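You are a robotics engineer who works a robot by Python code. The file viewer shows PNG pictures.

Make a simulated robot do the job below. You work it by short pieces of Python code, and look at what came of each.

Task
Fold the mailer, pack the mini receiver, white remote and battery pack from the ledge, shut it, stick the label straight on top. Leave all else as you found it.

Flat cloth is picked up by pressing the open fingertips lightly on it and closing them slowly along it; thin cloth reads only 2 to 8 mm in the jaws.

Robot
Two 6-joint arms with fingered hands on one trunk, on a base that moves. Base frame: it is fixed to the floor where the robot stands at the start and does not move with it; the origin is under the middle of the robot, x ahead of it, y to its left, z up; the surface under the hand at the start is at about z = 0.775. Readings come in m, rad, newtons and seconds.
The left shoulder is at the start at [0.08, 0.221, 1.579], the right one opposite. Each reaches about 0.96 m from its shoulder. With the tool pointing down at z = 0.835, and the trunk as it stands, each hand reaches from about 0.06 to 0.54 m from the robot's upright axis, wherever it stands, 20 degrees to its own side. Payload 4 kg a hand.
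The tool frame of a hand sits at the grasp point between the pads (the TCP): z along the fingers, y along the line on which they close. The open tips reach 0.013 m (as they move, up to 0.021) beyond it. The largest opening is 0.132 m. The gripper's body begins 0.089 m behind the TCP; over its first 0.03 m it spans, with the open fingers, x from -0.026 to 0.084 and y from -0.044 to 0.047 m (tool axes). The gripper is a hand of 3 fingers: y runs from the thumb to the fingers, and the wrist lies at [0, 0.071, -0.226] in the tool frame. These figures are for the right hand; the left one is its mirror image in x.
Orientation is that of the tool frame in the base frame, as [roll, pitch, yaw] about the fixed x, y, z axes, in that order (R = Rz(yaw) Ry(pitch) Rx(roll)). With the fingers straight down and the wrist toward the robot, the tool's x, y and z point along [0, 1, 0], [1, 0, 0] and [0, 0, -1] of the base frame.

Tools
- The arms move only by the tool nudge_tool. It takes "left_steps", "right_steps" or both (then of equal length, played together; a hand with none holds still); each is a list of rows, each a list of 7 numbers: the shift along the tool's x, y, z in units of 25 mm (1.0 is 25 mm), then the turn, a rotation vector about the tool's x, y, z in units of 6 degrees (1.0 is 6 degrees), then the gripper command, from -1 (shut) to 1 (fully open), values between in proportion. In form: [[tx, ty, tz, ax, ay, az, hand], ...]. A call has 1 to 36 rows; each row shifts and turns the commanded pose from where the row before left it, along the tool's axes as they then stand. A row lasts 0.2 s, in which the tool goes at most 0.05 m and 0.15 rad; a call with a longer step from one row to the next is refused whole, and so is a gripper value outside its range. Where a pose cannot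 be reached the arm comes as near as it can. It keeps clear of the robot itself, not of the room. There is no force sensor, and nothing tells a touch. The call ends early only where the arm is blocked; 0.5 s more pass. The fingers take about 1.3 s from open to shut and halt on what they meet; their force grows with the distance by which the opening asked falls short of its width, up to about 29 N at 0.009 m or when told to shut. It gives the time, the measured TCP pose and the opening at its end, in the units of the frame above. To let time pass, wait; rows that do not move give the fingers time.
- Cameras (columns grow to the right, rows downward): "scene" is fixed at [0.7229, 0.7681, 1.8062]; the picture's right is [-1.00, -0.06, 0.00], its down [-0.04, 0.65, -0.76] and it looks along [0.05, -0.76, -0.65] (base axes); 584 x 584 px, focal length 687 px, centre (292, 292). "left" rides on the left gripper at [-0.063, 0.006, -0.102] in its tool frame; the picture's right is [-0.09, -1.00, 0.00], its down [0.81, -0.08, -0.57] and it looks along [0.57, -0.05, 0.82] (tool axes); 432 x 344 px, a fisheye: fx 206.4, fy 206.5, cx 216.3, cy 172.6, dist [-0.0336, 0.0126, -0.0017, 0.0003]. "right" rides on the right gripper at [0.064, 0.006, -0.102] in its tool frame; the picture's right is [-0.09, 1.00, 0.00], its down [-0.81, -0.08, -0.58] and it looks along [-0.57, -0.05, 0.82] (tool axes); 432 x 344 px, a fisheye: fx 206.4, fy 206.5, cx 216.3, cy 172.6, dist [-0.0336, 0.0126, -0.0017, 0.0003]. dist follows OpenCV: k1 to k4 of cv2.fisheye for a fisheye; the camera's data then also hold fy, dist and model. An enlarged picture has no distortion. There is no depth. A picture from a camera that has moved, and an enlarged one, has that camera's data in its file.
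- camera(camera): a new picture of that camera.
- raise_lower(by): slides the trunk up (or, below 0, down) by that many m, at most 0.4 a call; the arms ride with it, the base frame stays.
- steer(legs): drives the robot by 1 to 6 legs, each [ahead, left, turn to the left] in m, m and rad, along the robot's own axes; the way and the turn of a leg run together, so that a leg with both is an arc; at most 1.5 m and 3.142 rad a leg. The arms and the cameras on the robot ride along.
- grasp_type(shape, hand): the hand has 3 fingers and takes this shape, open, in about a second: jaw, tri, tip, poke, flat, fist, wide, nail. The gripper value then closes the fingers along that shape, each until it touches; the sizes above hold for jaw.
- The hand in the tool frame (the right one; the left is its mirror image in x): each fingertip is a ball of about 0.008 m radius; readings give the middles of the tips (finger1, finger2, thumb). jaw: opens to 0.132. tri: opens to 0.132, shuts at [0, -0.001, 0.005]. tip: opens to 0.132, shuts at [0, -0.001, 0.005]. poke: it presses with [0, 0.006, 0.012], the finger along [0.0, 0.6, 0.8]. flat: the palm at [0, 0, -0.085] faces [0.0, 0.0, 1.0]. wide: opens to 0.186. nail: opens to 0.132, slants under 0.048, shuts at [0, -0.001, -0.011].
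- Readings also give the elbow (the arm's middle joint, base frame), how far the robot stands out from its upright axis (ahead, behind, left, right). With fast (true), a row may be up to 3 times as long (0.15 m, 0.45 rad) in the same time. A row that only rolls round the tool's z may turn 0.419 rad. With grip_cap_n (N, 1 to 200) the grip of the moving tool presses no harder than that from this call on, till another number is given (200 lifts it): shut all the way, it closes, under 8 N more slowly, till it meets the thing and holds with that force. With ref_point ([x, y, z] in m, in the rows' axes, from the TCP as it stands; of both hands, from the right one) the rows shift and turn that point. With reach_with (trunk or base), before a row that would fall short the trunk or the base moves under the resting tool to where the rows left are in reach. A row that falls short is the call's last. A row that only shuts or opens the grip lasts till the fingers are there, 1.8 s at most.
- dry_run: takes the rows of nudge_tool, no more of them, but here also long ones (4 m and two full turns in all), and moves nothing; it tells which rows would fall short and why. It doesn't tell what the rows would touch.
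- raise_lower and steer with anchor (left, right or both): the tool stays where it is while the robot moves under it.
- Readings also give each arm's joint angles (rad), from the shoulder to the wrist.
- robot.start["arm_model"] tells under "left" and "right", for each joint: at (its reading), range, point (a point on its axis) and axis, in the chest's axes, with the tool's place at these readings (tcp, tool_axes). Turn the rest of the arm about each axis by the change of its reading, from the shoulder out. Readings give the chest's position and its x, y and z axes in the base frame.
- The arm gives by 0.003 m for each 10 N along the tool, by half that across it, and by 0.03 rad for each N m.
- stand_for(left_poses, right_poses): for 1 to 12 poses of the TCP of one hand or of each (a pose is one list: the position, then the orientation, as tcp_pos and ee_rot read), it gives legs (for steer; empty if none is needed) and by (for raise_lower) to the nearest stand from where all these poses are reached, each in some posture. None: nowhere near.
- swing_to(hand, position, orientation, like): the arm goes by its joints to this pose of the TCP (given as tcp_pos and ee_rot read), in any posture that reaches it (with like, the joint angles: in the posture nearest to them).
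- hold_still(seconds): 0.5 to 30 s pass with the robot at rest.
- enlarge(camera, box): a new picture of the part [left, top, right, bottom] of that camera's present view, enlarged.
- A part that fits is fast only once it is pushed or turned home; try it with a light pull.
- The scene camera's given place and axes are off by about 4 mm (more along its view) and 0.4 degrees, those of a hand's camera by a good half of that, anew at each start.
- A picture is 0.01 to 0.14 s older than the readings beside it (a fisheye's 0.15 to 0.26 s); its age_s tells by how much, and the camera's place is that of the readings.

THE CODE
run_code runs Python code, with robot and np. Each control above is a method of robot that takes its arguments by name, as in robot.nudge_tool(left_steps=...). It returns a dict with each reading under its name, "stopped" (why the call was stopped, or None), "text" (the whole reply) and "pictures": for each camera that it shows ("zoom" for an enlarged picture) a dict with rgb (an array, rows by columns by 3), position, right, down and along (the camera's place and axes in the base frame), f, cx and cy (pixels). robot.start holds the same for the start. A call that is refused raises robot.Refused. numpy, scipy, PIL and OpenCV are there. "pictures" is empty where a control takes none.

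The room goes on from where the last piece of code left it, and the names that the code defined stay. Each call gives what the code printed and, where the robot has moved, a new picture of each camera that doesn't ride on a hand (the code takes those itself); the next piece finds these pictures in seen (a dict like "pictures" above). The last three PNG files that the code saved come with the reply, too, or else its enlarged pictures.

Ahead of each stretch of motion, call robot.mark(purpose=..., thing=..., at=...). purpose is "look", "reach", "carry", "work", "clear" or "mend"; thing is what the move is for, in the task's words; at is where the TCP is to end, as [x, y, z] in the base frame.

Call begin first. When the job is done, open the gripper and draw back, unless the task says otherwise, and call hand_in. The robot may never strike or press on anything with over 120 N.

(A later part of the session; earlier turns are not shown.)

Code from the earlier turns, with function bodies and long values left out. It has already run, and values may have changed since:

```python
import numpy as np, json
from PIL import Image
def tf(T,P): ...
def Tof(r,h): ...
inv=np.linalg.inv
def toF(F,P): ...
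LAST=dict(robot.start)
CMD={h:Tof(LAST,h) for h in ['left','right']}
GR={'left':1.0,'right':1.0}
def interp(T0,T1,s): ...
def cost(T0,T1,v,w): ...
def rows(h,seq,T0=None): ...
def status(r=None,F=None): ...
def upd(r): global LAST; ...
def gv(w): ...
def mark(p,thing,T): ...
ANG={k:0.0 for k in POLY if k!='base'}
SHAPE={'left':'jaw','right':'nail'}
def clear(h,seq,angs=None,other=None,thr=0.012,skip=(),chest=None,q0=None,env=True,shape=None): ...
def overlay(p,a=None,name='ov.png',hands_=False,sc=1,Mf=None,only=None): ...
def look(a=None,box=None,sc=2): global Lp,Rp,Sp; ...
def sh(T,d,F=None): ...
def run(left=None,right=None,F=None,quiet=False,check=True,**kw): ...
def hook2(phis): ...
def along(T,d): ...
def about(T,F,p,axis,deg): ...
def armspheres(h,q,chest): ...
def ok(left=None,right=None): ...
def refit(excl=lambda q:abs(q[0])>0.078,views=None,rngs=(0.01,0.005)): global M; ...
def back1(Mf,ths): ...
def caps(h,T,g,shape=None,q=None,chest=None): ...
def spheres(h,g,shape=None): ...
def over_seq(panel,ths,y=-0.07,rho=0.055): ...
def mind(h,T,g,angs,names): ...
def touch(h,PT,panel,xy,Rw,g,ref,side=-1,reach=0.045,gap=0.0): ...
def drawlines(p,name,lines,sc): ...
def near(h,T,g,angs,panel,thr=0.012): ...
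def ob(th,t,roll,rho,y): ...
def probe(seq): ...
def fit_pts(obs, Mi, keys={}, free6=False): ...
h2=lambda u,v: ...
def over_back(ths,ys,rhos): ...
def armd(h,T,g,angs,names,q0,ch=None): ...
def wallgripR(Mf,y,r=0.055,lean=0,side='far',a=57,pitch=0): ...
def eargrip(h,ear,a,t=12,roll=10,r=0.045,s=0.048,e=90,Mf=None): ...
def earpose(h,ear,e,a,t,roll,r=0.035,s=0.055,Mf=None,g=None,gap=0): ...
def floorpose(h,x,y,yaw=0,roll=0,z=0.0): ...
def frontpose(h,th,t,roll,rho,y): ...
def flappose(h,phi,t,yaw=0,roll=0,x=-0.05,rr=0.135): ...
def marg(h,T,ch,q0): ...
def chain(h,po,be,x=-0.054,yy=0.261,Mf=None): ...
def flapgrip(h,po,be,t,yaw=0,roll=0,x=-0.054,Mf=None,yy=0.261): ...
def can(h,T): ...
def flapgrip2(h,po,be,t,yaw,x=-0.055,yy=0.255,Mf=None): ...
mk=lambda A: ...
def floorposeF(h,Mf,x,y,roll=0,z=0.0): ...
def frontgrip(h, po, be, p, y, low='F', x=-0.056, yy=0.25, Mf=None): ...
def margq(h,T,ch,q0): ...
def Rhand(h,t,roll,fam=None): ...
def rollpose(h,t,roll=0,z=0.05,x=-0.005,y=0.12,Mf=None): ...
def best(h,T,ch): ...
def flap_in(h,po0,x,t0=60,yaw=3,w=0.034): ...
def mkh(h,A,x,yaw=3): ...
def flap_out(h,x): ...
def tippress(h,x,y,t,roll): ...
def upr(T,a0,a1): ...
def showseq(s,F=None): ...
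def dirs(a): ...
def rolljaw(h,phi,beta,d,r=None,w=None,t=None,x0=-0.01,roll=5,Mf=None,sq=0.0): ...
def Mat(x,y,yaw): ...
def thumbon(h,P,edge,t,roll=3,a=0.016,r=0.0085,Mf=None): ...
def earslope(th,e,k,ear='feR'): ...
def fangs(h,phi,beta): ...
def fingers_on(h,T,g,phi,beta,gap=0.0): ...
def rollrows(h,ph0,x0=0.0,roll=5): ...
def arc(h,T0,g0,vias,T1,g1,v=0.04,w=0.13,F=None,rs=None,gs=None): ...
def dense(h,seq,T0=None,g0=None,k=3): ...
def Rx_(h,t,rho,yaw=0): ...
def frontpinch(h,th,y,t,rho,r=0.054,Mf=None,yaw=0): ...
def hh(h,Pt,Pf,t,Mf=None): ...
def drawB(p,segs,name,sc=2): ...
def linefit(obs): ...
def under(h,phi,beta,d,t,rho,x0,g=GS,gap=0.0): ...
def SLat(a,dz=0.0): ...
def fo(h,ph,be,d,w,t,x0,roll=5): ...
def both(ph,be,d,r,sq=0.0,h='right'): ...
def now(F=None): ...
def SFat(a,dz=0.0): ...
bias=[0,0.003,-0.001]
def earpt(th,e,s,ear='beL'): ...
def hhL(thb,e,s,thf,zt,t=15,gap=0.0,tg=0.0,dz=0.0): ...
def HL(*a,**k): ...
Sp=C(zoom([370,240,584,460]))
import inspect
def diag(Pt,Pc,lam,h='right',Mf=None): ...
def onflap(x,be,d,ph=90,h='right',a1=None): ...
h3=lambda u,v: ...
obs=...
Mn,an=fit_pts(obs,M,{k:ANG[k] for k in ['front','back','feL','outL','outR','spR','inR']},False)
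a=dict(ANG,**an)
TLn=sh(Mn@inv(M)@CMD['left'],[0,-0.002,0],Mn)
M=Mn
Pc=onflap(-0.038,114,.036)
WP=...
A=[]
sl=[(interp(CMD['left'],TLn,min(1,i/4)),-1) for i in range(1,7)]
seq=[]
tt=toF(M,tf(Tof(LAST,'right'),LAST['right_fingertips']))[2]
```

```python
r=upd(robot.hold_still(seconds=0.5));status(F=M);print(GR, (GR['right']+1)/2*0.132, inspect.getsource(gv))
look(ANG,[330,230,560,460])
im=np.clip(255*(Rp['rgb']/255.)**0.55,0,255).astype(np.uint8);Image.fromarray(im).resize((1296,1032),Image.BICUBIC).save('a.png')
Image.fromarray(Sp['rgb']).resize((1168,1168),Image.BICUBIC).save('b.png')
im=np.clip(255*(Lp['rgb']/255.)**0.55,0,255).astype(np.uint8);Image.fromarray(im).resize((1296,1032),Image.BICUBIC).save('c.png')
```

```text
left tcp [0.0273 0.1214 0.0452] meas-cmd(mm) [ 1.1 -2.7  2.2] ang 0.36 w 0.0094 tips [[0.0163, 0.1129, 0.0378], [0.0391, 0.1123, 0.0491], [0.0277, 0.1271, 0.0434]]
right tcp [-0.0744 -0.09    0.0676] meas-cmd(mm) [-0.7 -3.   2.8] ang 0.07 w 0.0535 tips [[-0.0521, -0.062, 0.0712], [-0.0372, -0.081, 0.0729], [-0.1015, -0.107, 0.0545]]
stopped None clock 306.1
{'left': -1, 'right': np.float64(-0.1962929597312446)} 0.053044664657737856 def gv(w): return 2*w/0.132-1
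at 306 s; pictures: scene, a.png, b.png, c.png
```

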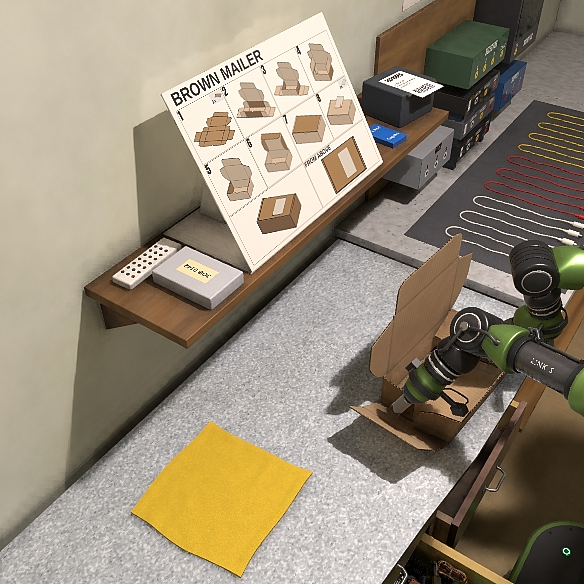

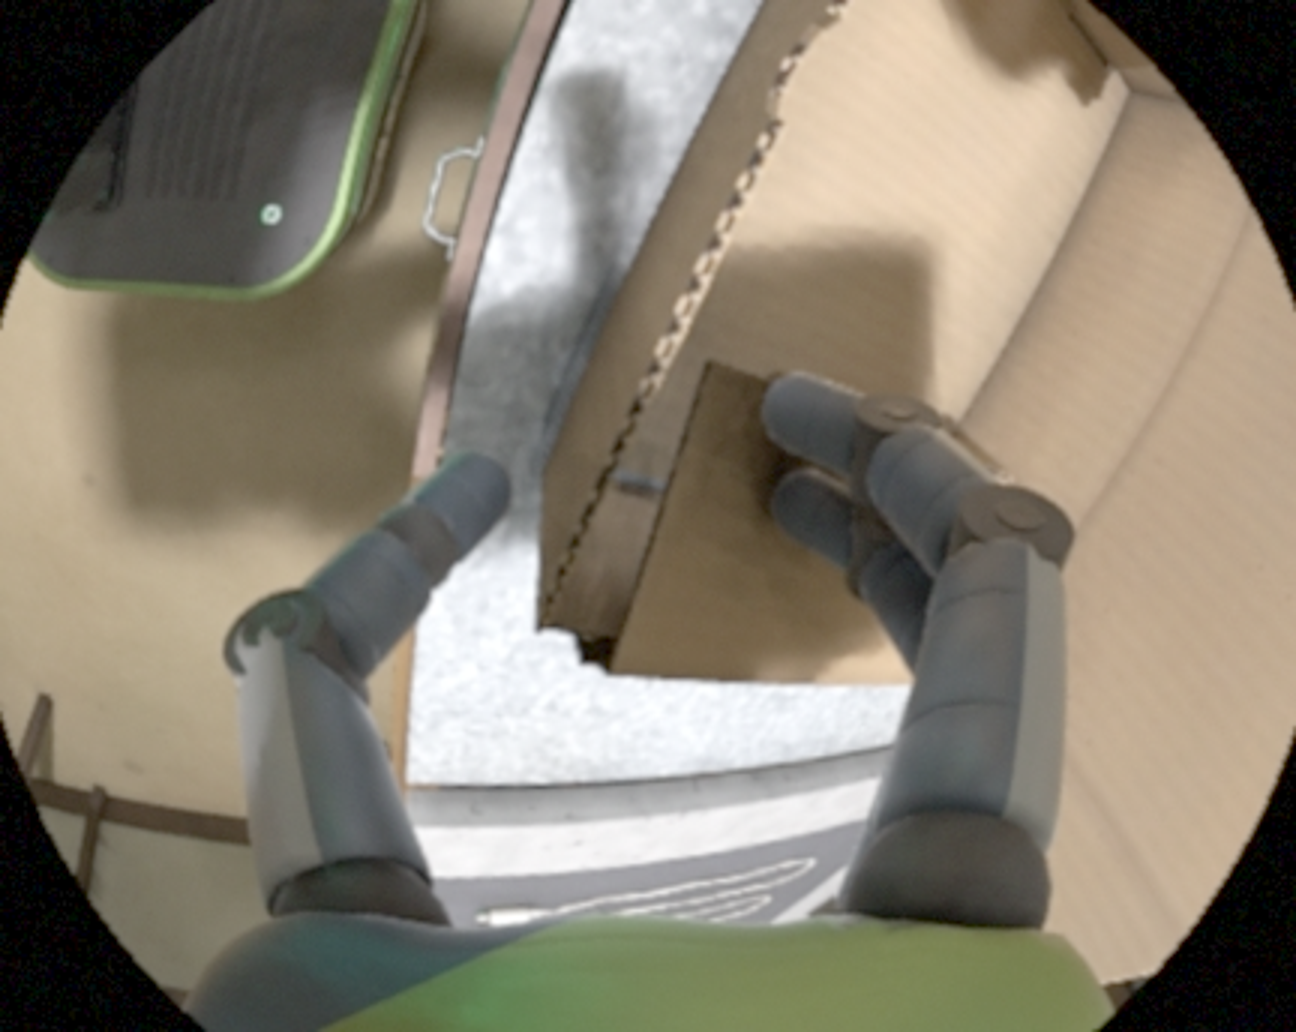

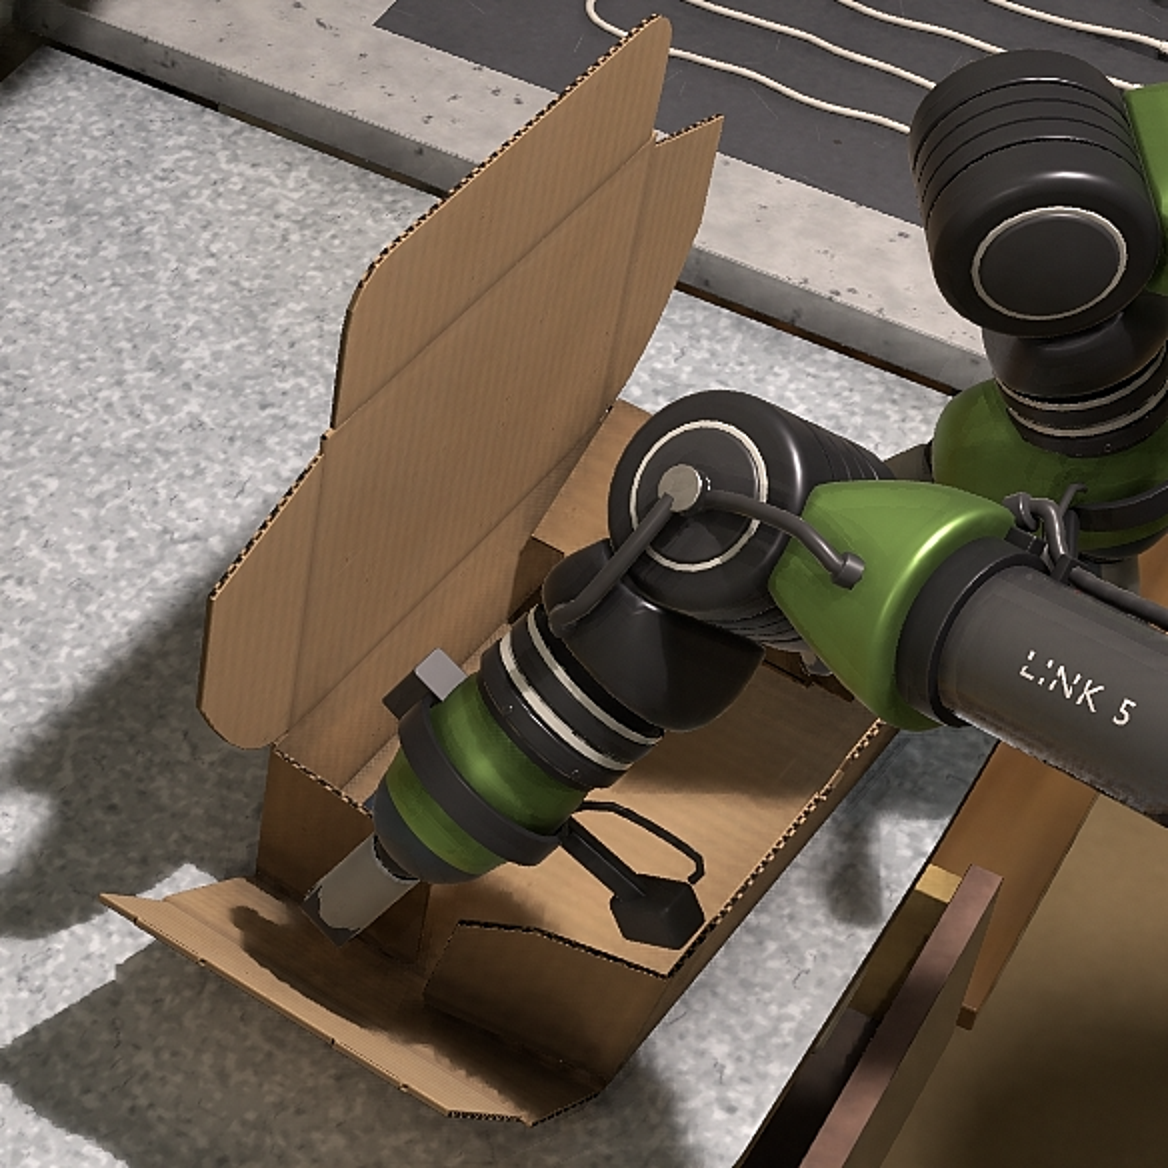

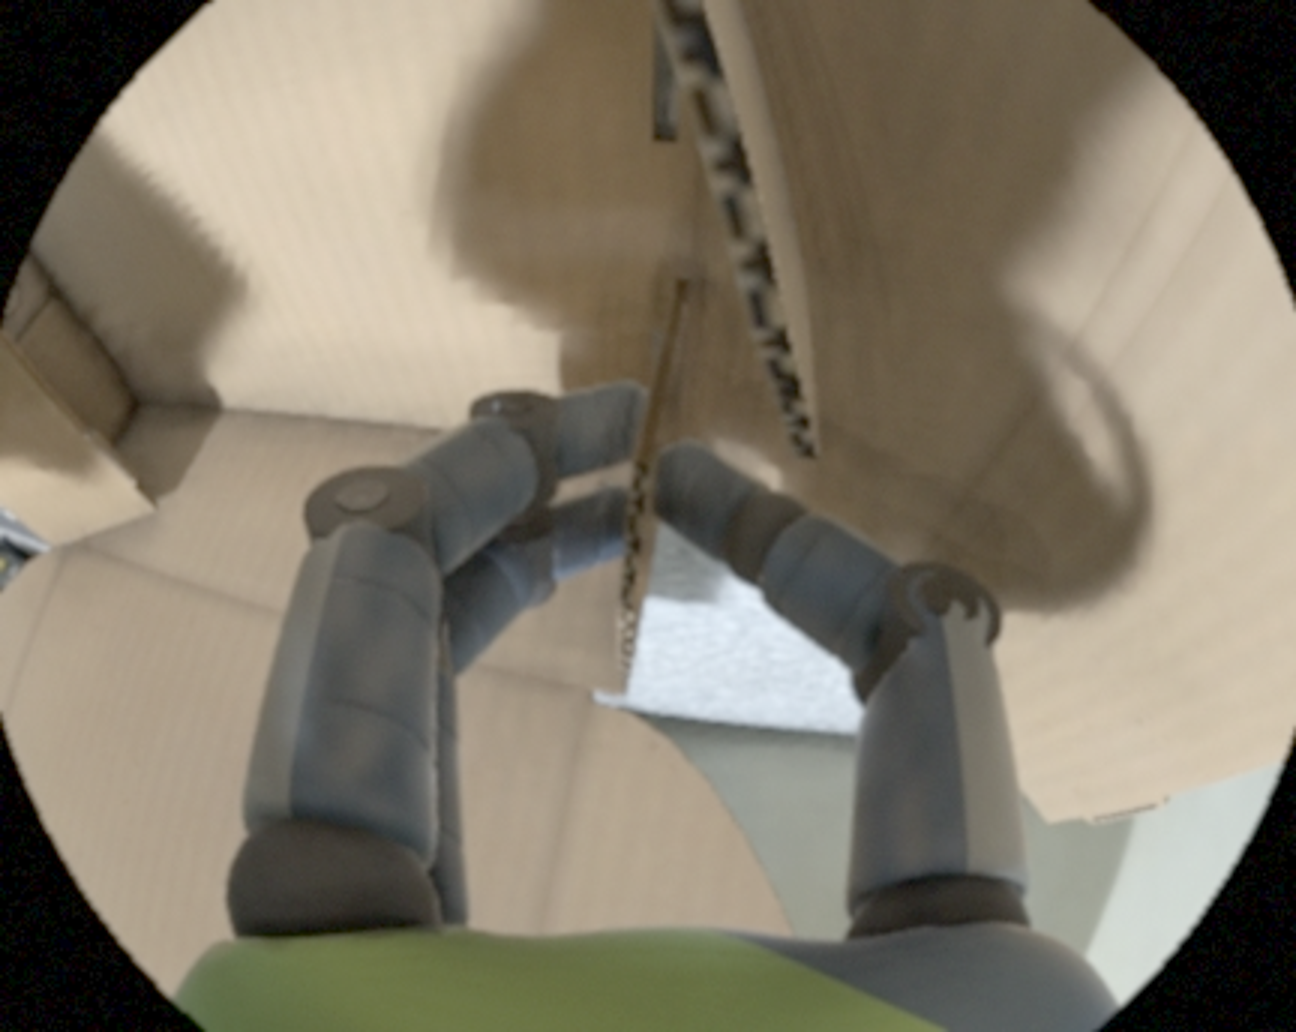

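```python
obs=[(Sp,'dustL',(0.27,0.1765),h2(210,600)),(Sp,'dustR',(0.27,-0.1765),h2(722,115)),(Sp,'lid',(0.2985,0.1125),h2(324,437)),(Sp,'lid',(0.2985,-0.1125),h2(656,133)),
 (Sp,'beL',(0.1475,0.1215),h2(276,748)),(Sp,'feL',(-0.1475,0.1215),h2(668,975)),(Sp,'feL',(-0.132,0.1935),h2(459,922)),(Sp,'feL',(-0.1445,0.169),h2(536,928)),
 (Sp,'inL',(0.072,0.275),h2(101,895)),(Sp,'inL',(-0.072,0.275),h2(449,1113)),(Sp,'outL',(-0.0775,0.198),h2(530,1124)),(Sp,'base',(-0.0775,0.1245),h2(605,1090)),
 (Sp,'inR',(0.072,-0.275),h2(532,537)),(Sp,'inR',(0.0745,-0.2045),h2(620,399)),
 (Rp,'front',(-0.1495,-0.1215),h3(541,628)),(Rp,'base',(-0.0775,-0.1225),h3(542,472)),(Rp,'inR',(-0.072,-0.275),h3(709,362)),(Rp,'inR',(-0.0745,-0.2045),h3(611,671)),(Rp,'outR',(-0.0775,-0.198),h3(583,661)),
 (Rp,'base',(0.075,0.120),h3(1130,92)),(Lp,'inR',(0.072,-0.275),h3(158,508)),(Lp,'base',(0.075,-0.120),h3(135,403))]
Mn,an=fit_pts(obs,M,{k:ANG[k] for k in ['front','back','feL','outL','outR','spR','inR']},False)
print(toF(M,Mn[:3,3]))
Mn2,an2=fit_pts(obs,M,{k:ANG[k] for k in ['front','back','feL','outL','outR','spR','inR']},True)
status(F=Mn)
a=dict(ANG,**an);overlay(Sp,a,'s.png',sc=2,Mf=Mn);overlay(Rp,a,'r.png',sc=3,Mf=Mn);overlay(Lp,a,'l.png',sc=2,Mf=Mn)
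```

```text
res [[0.7, -1.6], [0.7, 0.5], [0.1, 0.2], [-1.4, 0.4], [-1.5, -0.7], [0.2, 0.3], [0.3, -0.2], [-0.1, 0.4], [-2.6, 0.1], [0.9, 0.5], [1.3, -3.2], [-0.9, -1.7], [-0.3, -3.5], [-0.9, -0.1], [0.4, 0.5], [0.8, -0.4], [-1.6, -0.4], [-3.2, -1.0], [0.1, -0.7], [0.0, -2.2], [-2.5, -0.1], [0.7, -1.2]] (array([-0.0612, -0.132 , -0.0005]), np.float64(-5.59)) [ 0.  0. -0.] {'front': np.float64(78.8), 'back': np.float64(90.0), 'feL': np.float64(70.2), 'outL': np.float64(35.3), 'outR': np.float64(86.2), 'spR': np.float64(38.1), 'inR': np.float64(76.2)}
[ 0.0046 -0.0055  0.    ]
res [[0.3, -0.5], [1.3, 0.1], [-0.2, 1.1], [-1.1, 0.4], [-1.4, -0.3], [0.1, 0.4], [0.2, -0.2], [-0.2, 0.4], [-2.8, 0.1], [0.4, 0.3], [1.3, -3.3], [-0.6, -1.7], [-0.1, -3.1], [-0.8, -0.3], [0.2, 1.4], [0.4, 0.1], [-1.2, -1.3], [-2.7, -0.4], [0.4, -0.2], [-0.2, -2.4], [-2.5, -0.1], [0.1, -1.1]] (array([-0.0616, -0.132 ,  0.0001]), np.float64(-5.68)) [ 0.0006 -0.0041  0.0032] {'front': np.float64(78.7), 'back': np.float64(90.2), 'feL': np.float64(70.4), 'outL': np.float64(35.5), 'outR': np.float64(86.6), 'spR': np.float64(37.7), 'inR': np.float64(76.5)}
left tcp [0.0266 0.1261 0.0452] meas-cmd(mm) [ 1.  -2.7  2.2] ang 0.36 w 0.0094 tips [[0.0154, 0.1179, 0.0378], [0.0381, 0.1166, 0.0491], [0.0272, 0.1318, 0.0434]]
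right tcp [-0.0815 -0.0821  0.0676] meas-cmd(mm) [-0.8 -3.   2.8] ang 0.07 w 0.0535 tips [[-0.0584, -0.0548, 0.0712], [-0.0441, -0.0742, 0.0729], [-0.1092, -0.0983, 0.0545]]
stopped None clock 306.1
at 306 s; pictures: s.png, r.png, l.png
```

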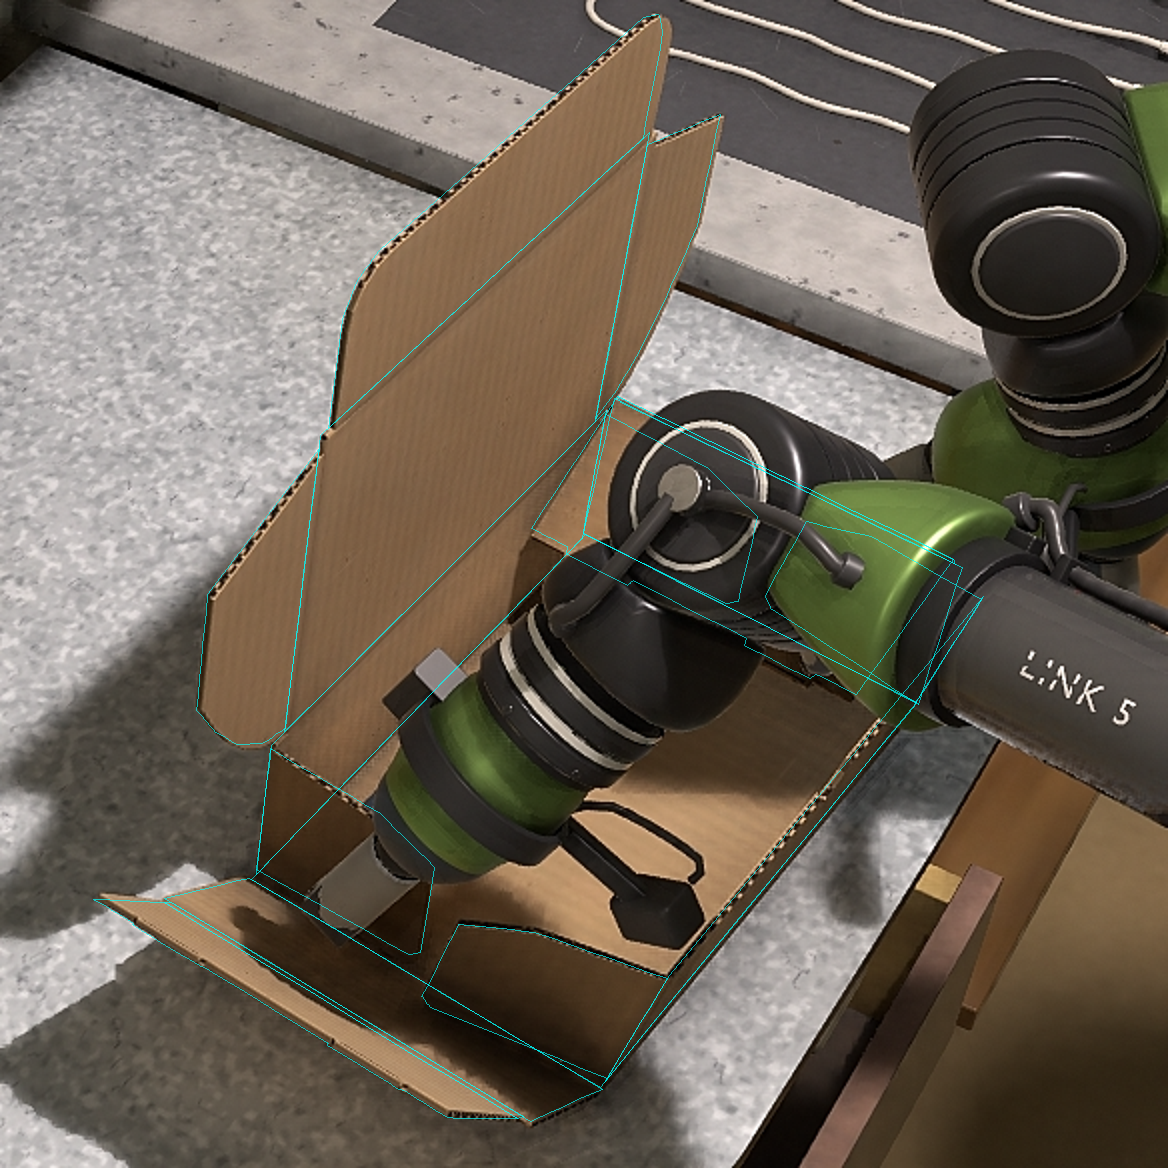

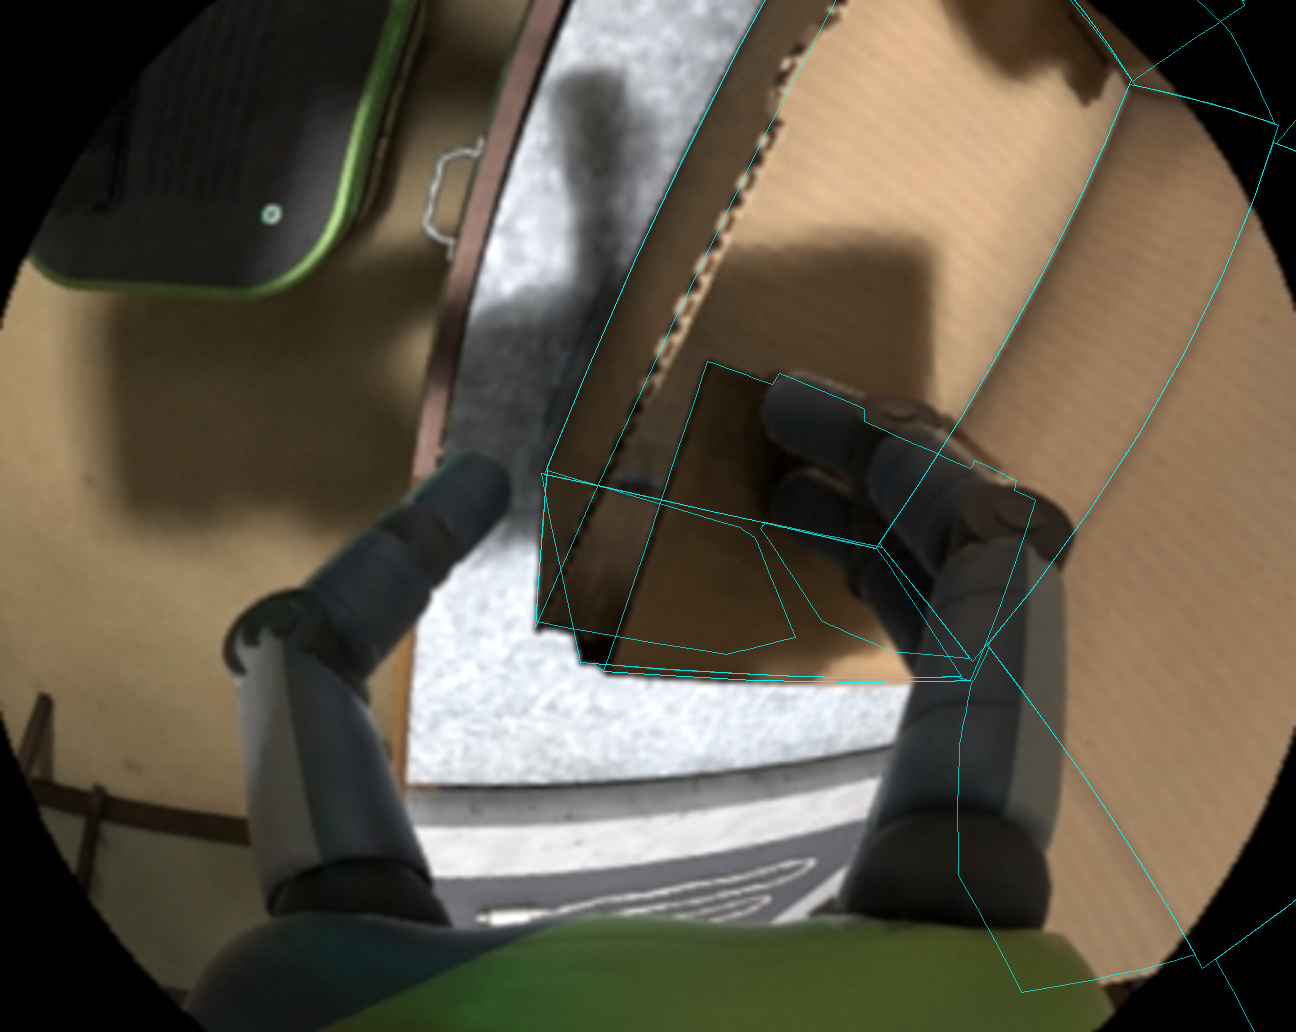

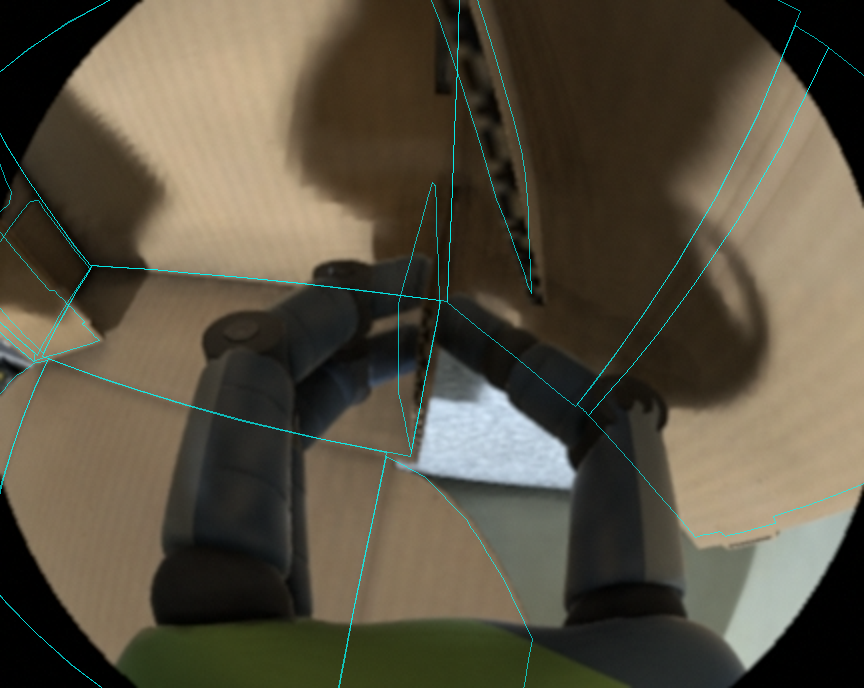

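```python
M=Mn;ANG.update(an);ANG['beL']=85
def tipsof(T,g,h='right'):
    w=(g+1)/2*0.132;xo=0.012 if h=='right' else -0.012
    return toF(M,tf(T,[[xo,w/2+0.008,0.005],[-xo,w/2+0.008,0.005],[0,-w/2-0.0095,0.0043]]))
t0=tipsof(CMD['right'],GR['right']);print(t0)
Pc0=t0[1];Pt0=t0[2]
for lam in (-4,):
    T,g=diag(Pt0,Pc0,lam);print(cost(T,CMD['right'],0.03,0.13),g,GR['right'])
Pt1=np.array([-0.0865,-0.099,0.055])
seq=[]
for u in np.linspace(0,1,7)[1:]:
    seq.append(diag(Pt0+(Pt1-Pt0)*u,Pc0+np.array([0,0.002,-0.001])*u,-4-2*u))
    print(round((seq[-1][1]+1)*66,1),tipsof(*seq[-1]).round(3).tolist(),toF(M,tf(seq[-1][0],[0,0.071,-0.226])).round(3))
clear('right',seq,ANG,other=(CMD['left'],GR['left']),thr=0.03,skip=('outR','spR','inR','feR','beR','front'))
print(ok(None,seq))
```

```text
[[-0.0565 -0.0516  0.0685]
 [-0.0448 -0.0725  0.0701]
 [-0.1096 -0.0962  0.051 ]]
6.51683558947628e-05 -0.19624034016236447 -0.1962929597312446
49.6 [[-0.057, -0.052, 0.068], [-0.045, -0.072, 0.07], [-0.106, -0.097, 0.052]] [-0.082 -0.061  0.301]
46.2 [[-0.058, -0.052, 0.068], [-0.045, -0.072, 0.07], [-0.102, -0.097, 0.052]] [-0.082 -0.06   0.301]
42.9 [[-0.059, -0.052, 0.068], [-0.045, -0.071, 0.07], [-0.098, -0.098, 0.053]] [-0.082 -0.059  0.301]
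39.6 [[-0.06, -0.053, 0.067], [-0.045, -0.071, 0.069], [-0.094, -0.098, 0.054]] [-0.082 -0.059  0.301]
36.5 [[-0.061, -0.053, 0.067], [-0.045, -0.071, 0.069], [-0.09, -0.099, 0.054]] [-0.082 -0.059  0.302]
33.5 [[-0.062, -0.054, 0.067], [-0.045, -0.07, 0.069], [-0.087, -0.099, 0.055]] [-0.082 -0.058  0.302]
right 6 rows; max err 0.0000 margins [1.35 1.1  1.04 2.68 0.1  2.8 ] maxstep 0.07 q_end [-0.51 -0.05  0.    1.53 -0.18 -1.88 -0.21]
  
['every row is in reach']
True
at 306 s; pictures: scene
```

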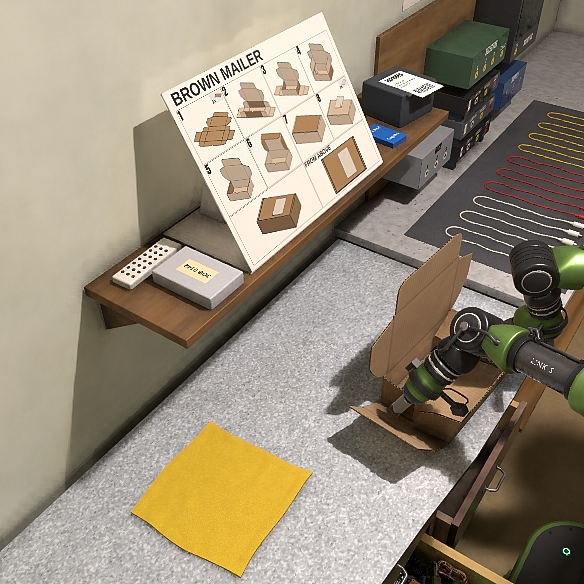

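```python
sq=[];Tp=CMD['right']
for T,g in seq:
    sq+=[(interp(Tp,T,0.5),g),(T,g)];Tp=T
mark('work','mailer front wall',sq[-1][0])
run(right=sq,F=M,grip_cap_n=7)
r=upd(robot.hold_still(seconds=0.6));status(F=M)
ANG['front']=88
look(ANG,[330,230,560,460])
im=np.clip(255*(Rp['rgb']/255.)**0.55,0,255).astype(np.uint8);Rq=dict(Rp,rgb=im);overlay(Rq,ANG,'r.png',sc=3)
```

```text
left tcp [0.0269 0.1259 0.0452] meas-cmd(mm) [ 1.2 -2.9  2.2] ang 0.36 w 0.0092 tips [[0.0157, 0.1177, 0.0378], [0.0391, 0.1176, 0.0482], [0.0275, 0.1316, 0.0434]]
right tcp [-0.0719 -0.0826  0.0682] meas-cmd(mm) [-1.2 -1.9  2.1] ang 0.19 w 0.0291 tips [[-0.0651, -0.0574, 0.068], [-0.0479, -0.0746, 0.0704], [-0.0863, -0.0988, 0.0585]]
stopped None clock 309.0
chest tilt [-0.0011 -0.0001]
left tcp [0.0269 0.1259 0.0452] meas-cmd(mm) [ 1.2 -2.9  2.2] ang 0.36 w 0.0092 tips [[0.0157, 0.1177, 0.0378], [0.0391, 0.1176, 0.0482], [0.0275, 0.1316, 0.0434]]
right tcp [-0.0718 -0.0824  0.068 ] meas-cmd(mm) [-1.1 -1.7  1.9] ang 0.19 w 0.0313 tips [[-0.0641, -0.0566, 0.068], [-0.0478, -0.0745, 0.0702], [-0.0866, -0.0992, 0.0576]]
stopped None clock 309.6
at 310 s; pictures: scene, s.png, l.png, r.png
```

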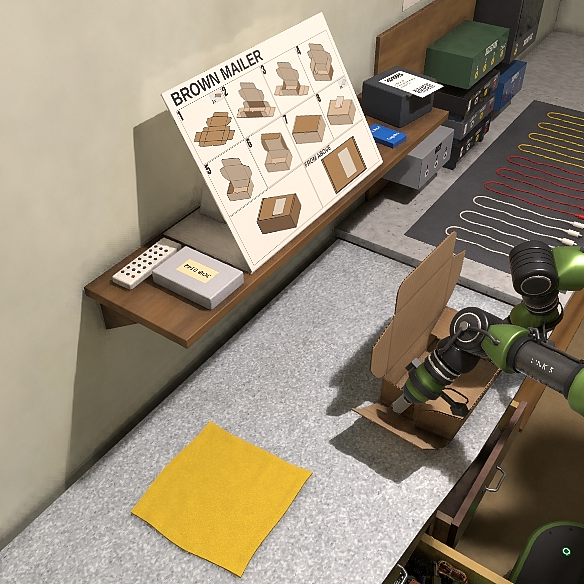

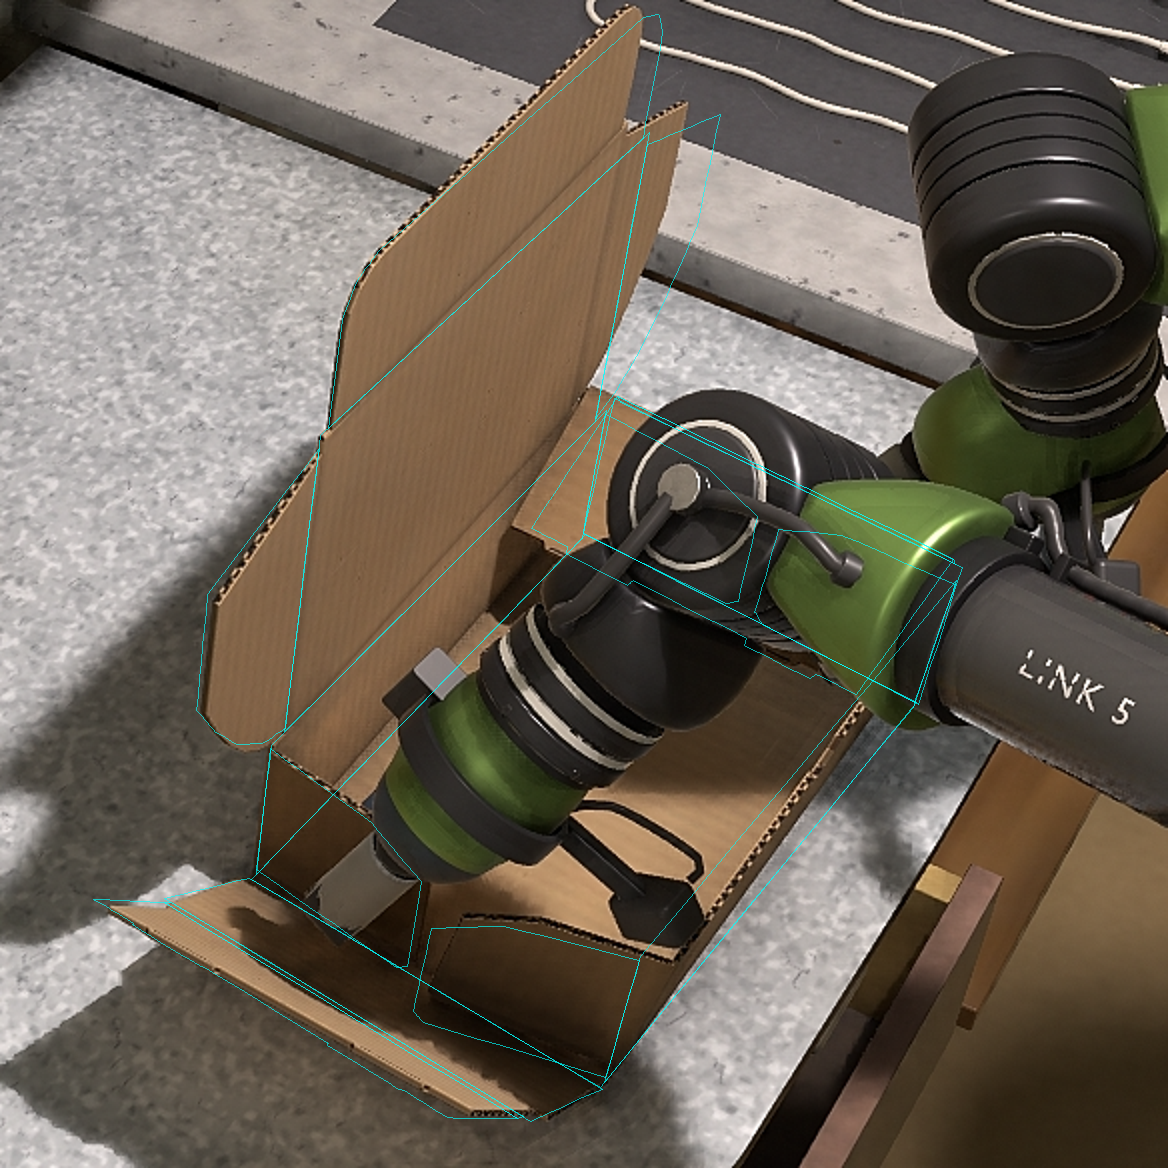

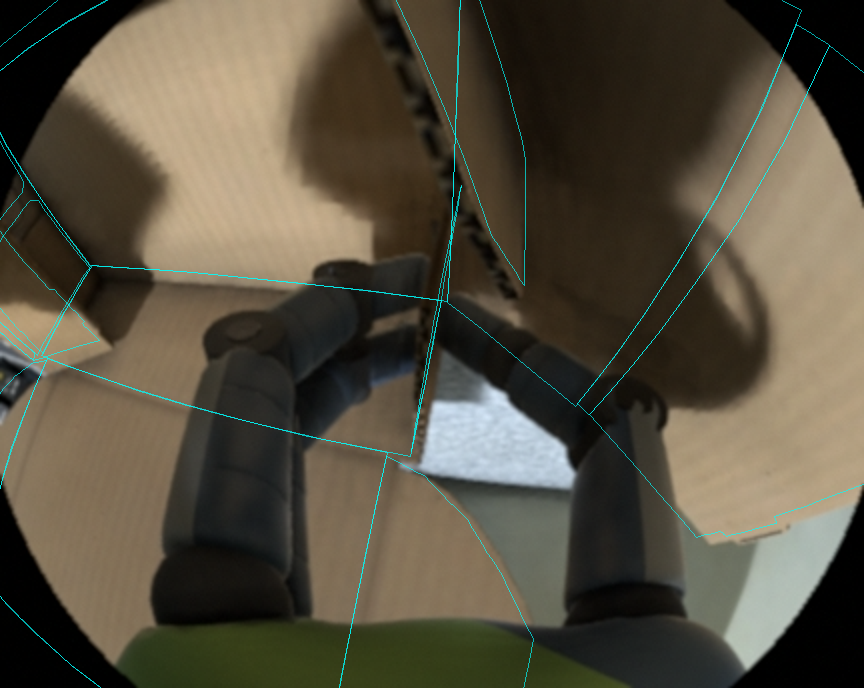

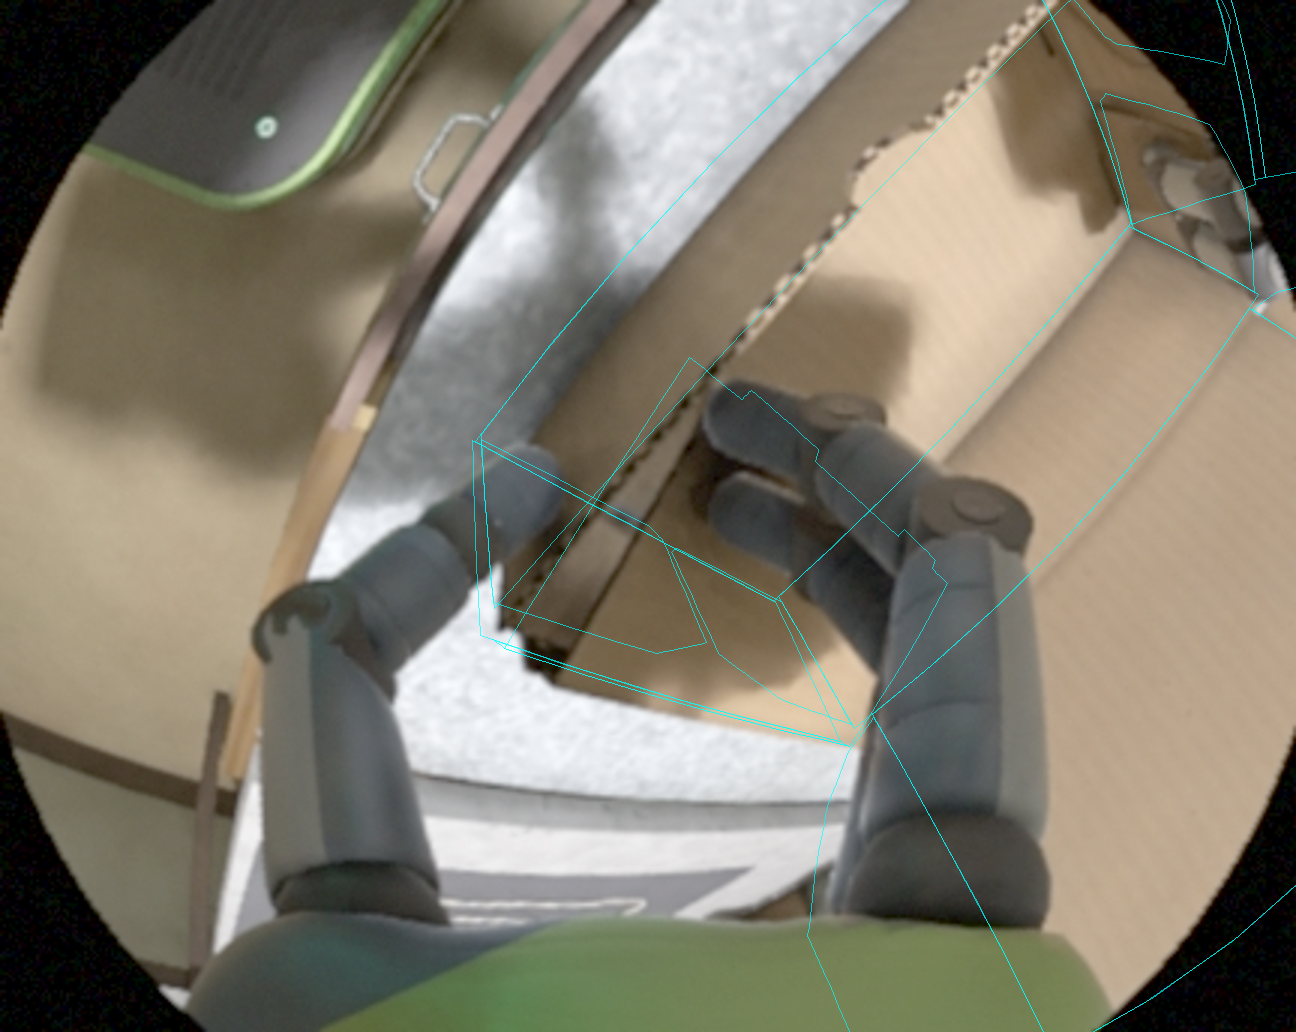

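```python
print(SHAPE)
obs=[(Sp,'dustL',(0.27,0.1765),h2(216,604)),(Sp,'dustR',(0.27,-0.1765),h2(686,102)),(Sp,'lid',(0.2985,0.1125),h2(322,436)),(Sp,'lid',(0.2985,-0.1125),h2(627,123)),
 (Sp,'beL',(0.1475,0.1215),h2(275,748)),(Sp,'feL',(-0.1475,0.1215),h2(676,960)),(Sp,'feL',(-0.132,0.1935),h2(464,916)),(Sp,'feL',(-0.1445,0.169),h2(542,920)),
 (Sp,'inL',(0.072,0.275),h2(110,908)),(Sp,'inL',(-0.072,0.275),h2(472,1112)),(Sp,'outL',(-0.0775,0.198),h2(553,1116)),
 (Sp,'inR',(0.072,-0.275),h2(513,526)),(Sp,'inR',(0.0745,-0.2045),h2(592,387)),
 (Rp,'front',(-0.1495,-0.1215),h3(503,627)),(Rp,'inR',(-0.0745,-0.2045),h3(554,684)),(Rp,'outR',(-0.0775,-0.198),h3(525,668)),
 (Rp,'base',(0.075,0.120),h3(1125,222)),(Lp,'inR',(0.072,-0.275),h2(113,350))]
Mn,an=fit_pts(obs,M,{k:ANG[k] for k in ['front','back','feL','outL','outR','spR','inR']},False)
print(toF(M,Mn[:3,3]))
status(F=Mn)
a=dict(ANG,**an);overlay(Sp,a,'s.png',sc=2,Mf=Mn);overlay(Rq,a,'r.png',sc=3,Mf=Mn)
```

```text
{'left': 'jaw', 'right': 'jaw'}
res [[0.7, -0.4], [0.2, 0.4], [-0.1, 1.6], [-2.0, 0.2], [-1.5, 0.6], [-0.5, -0.1], [0.4, 0.2], [-0.4, -0.3], [-0.5, 0.1], [3.0, 0.6], [-0.6, -2.5], [-1.6, -1.6], [-1.7, -0.3], [-3.1, 2.0], [-5.6, -1.4], [-0.7, -2.4], [1.6, 0.9], [-1.1, -2.3]] (array([-0.0552, -0.1352, -0.0005]), np.float64(-2.52)) [-0.  0. -0.] {'front': np.float64(80.2), 'back': np.float64(90.0), 'feL': np.float64(70.7), 'outL': np.float64(35.1), 'outR': np.float64(87.7), 'spR': np.float64(21.6), 'inR': np.float64(92.7)}
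[ 0.0062 -0.0026  0.    ]
left tcp [0.0275 0.1272 0.0452] meas-cmd(mm) [ 1.1 -2.9  2.2] ang 0.36 w 0.0092 tips [[0.0159, 0.1196, 0.0378], [0.0392, 0.1183, 0.0482], [0.0284, 0.1329, 0.0434]]
right tcp [-0.0822 -0.0755  0.068 ] meas-cmd(mm) [-1.2 -1.7  1.9] ang 0.19 w 0.0313 tips [[-0.0732, -0.0501, 0.068], [-0.0578, -0.0689, 0.0702], [-0.0979, -0.0915, 0.0576]]
stopped None clock 309.6
at 310 s; pictures: s.png, r.png
```

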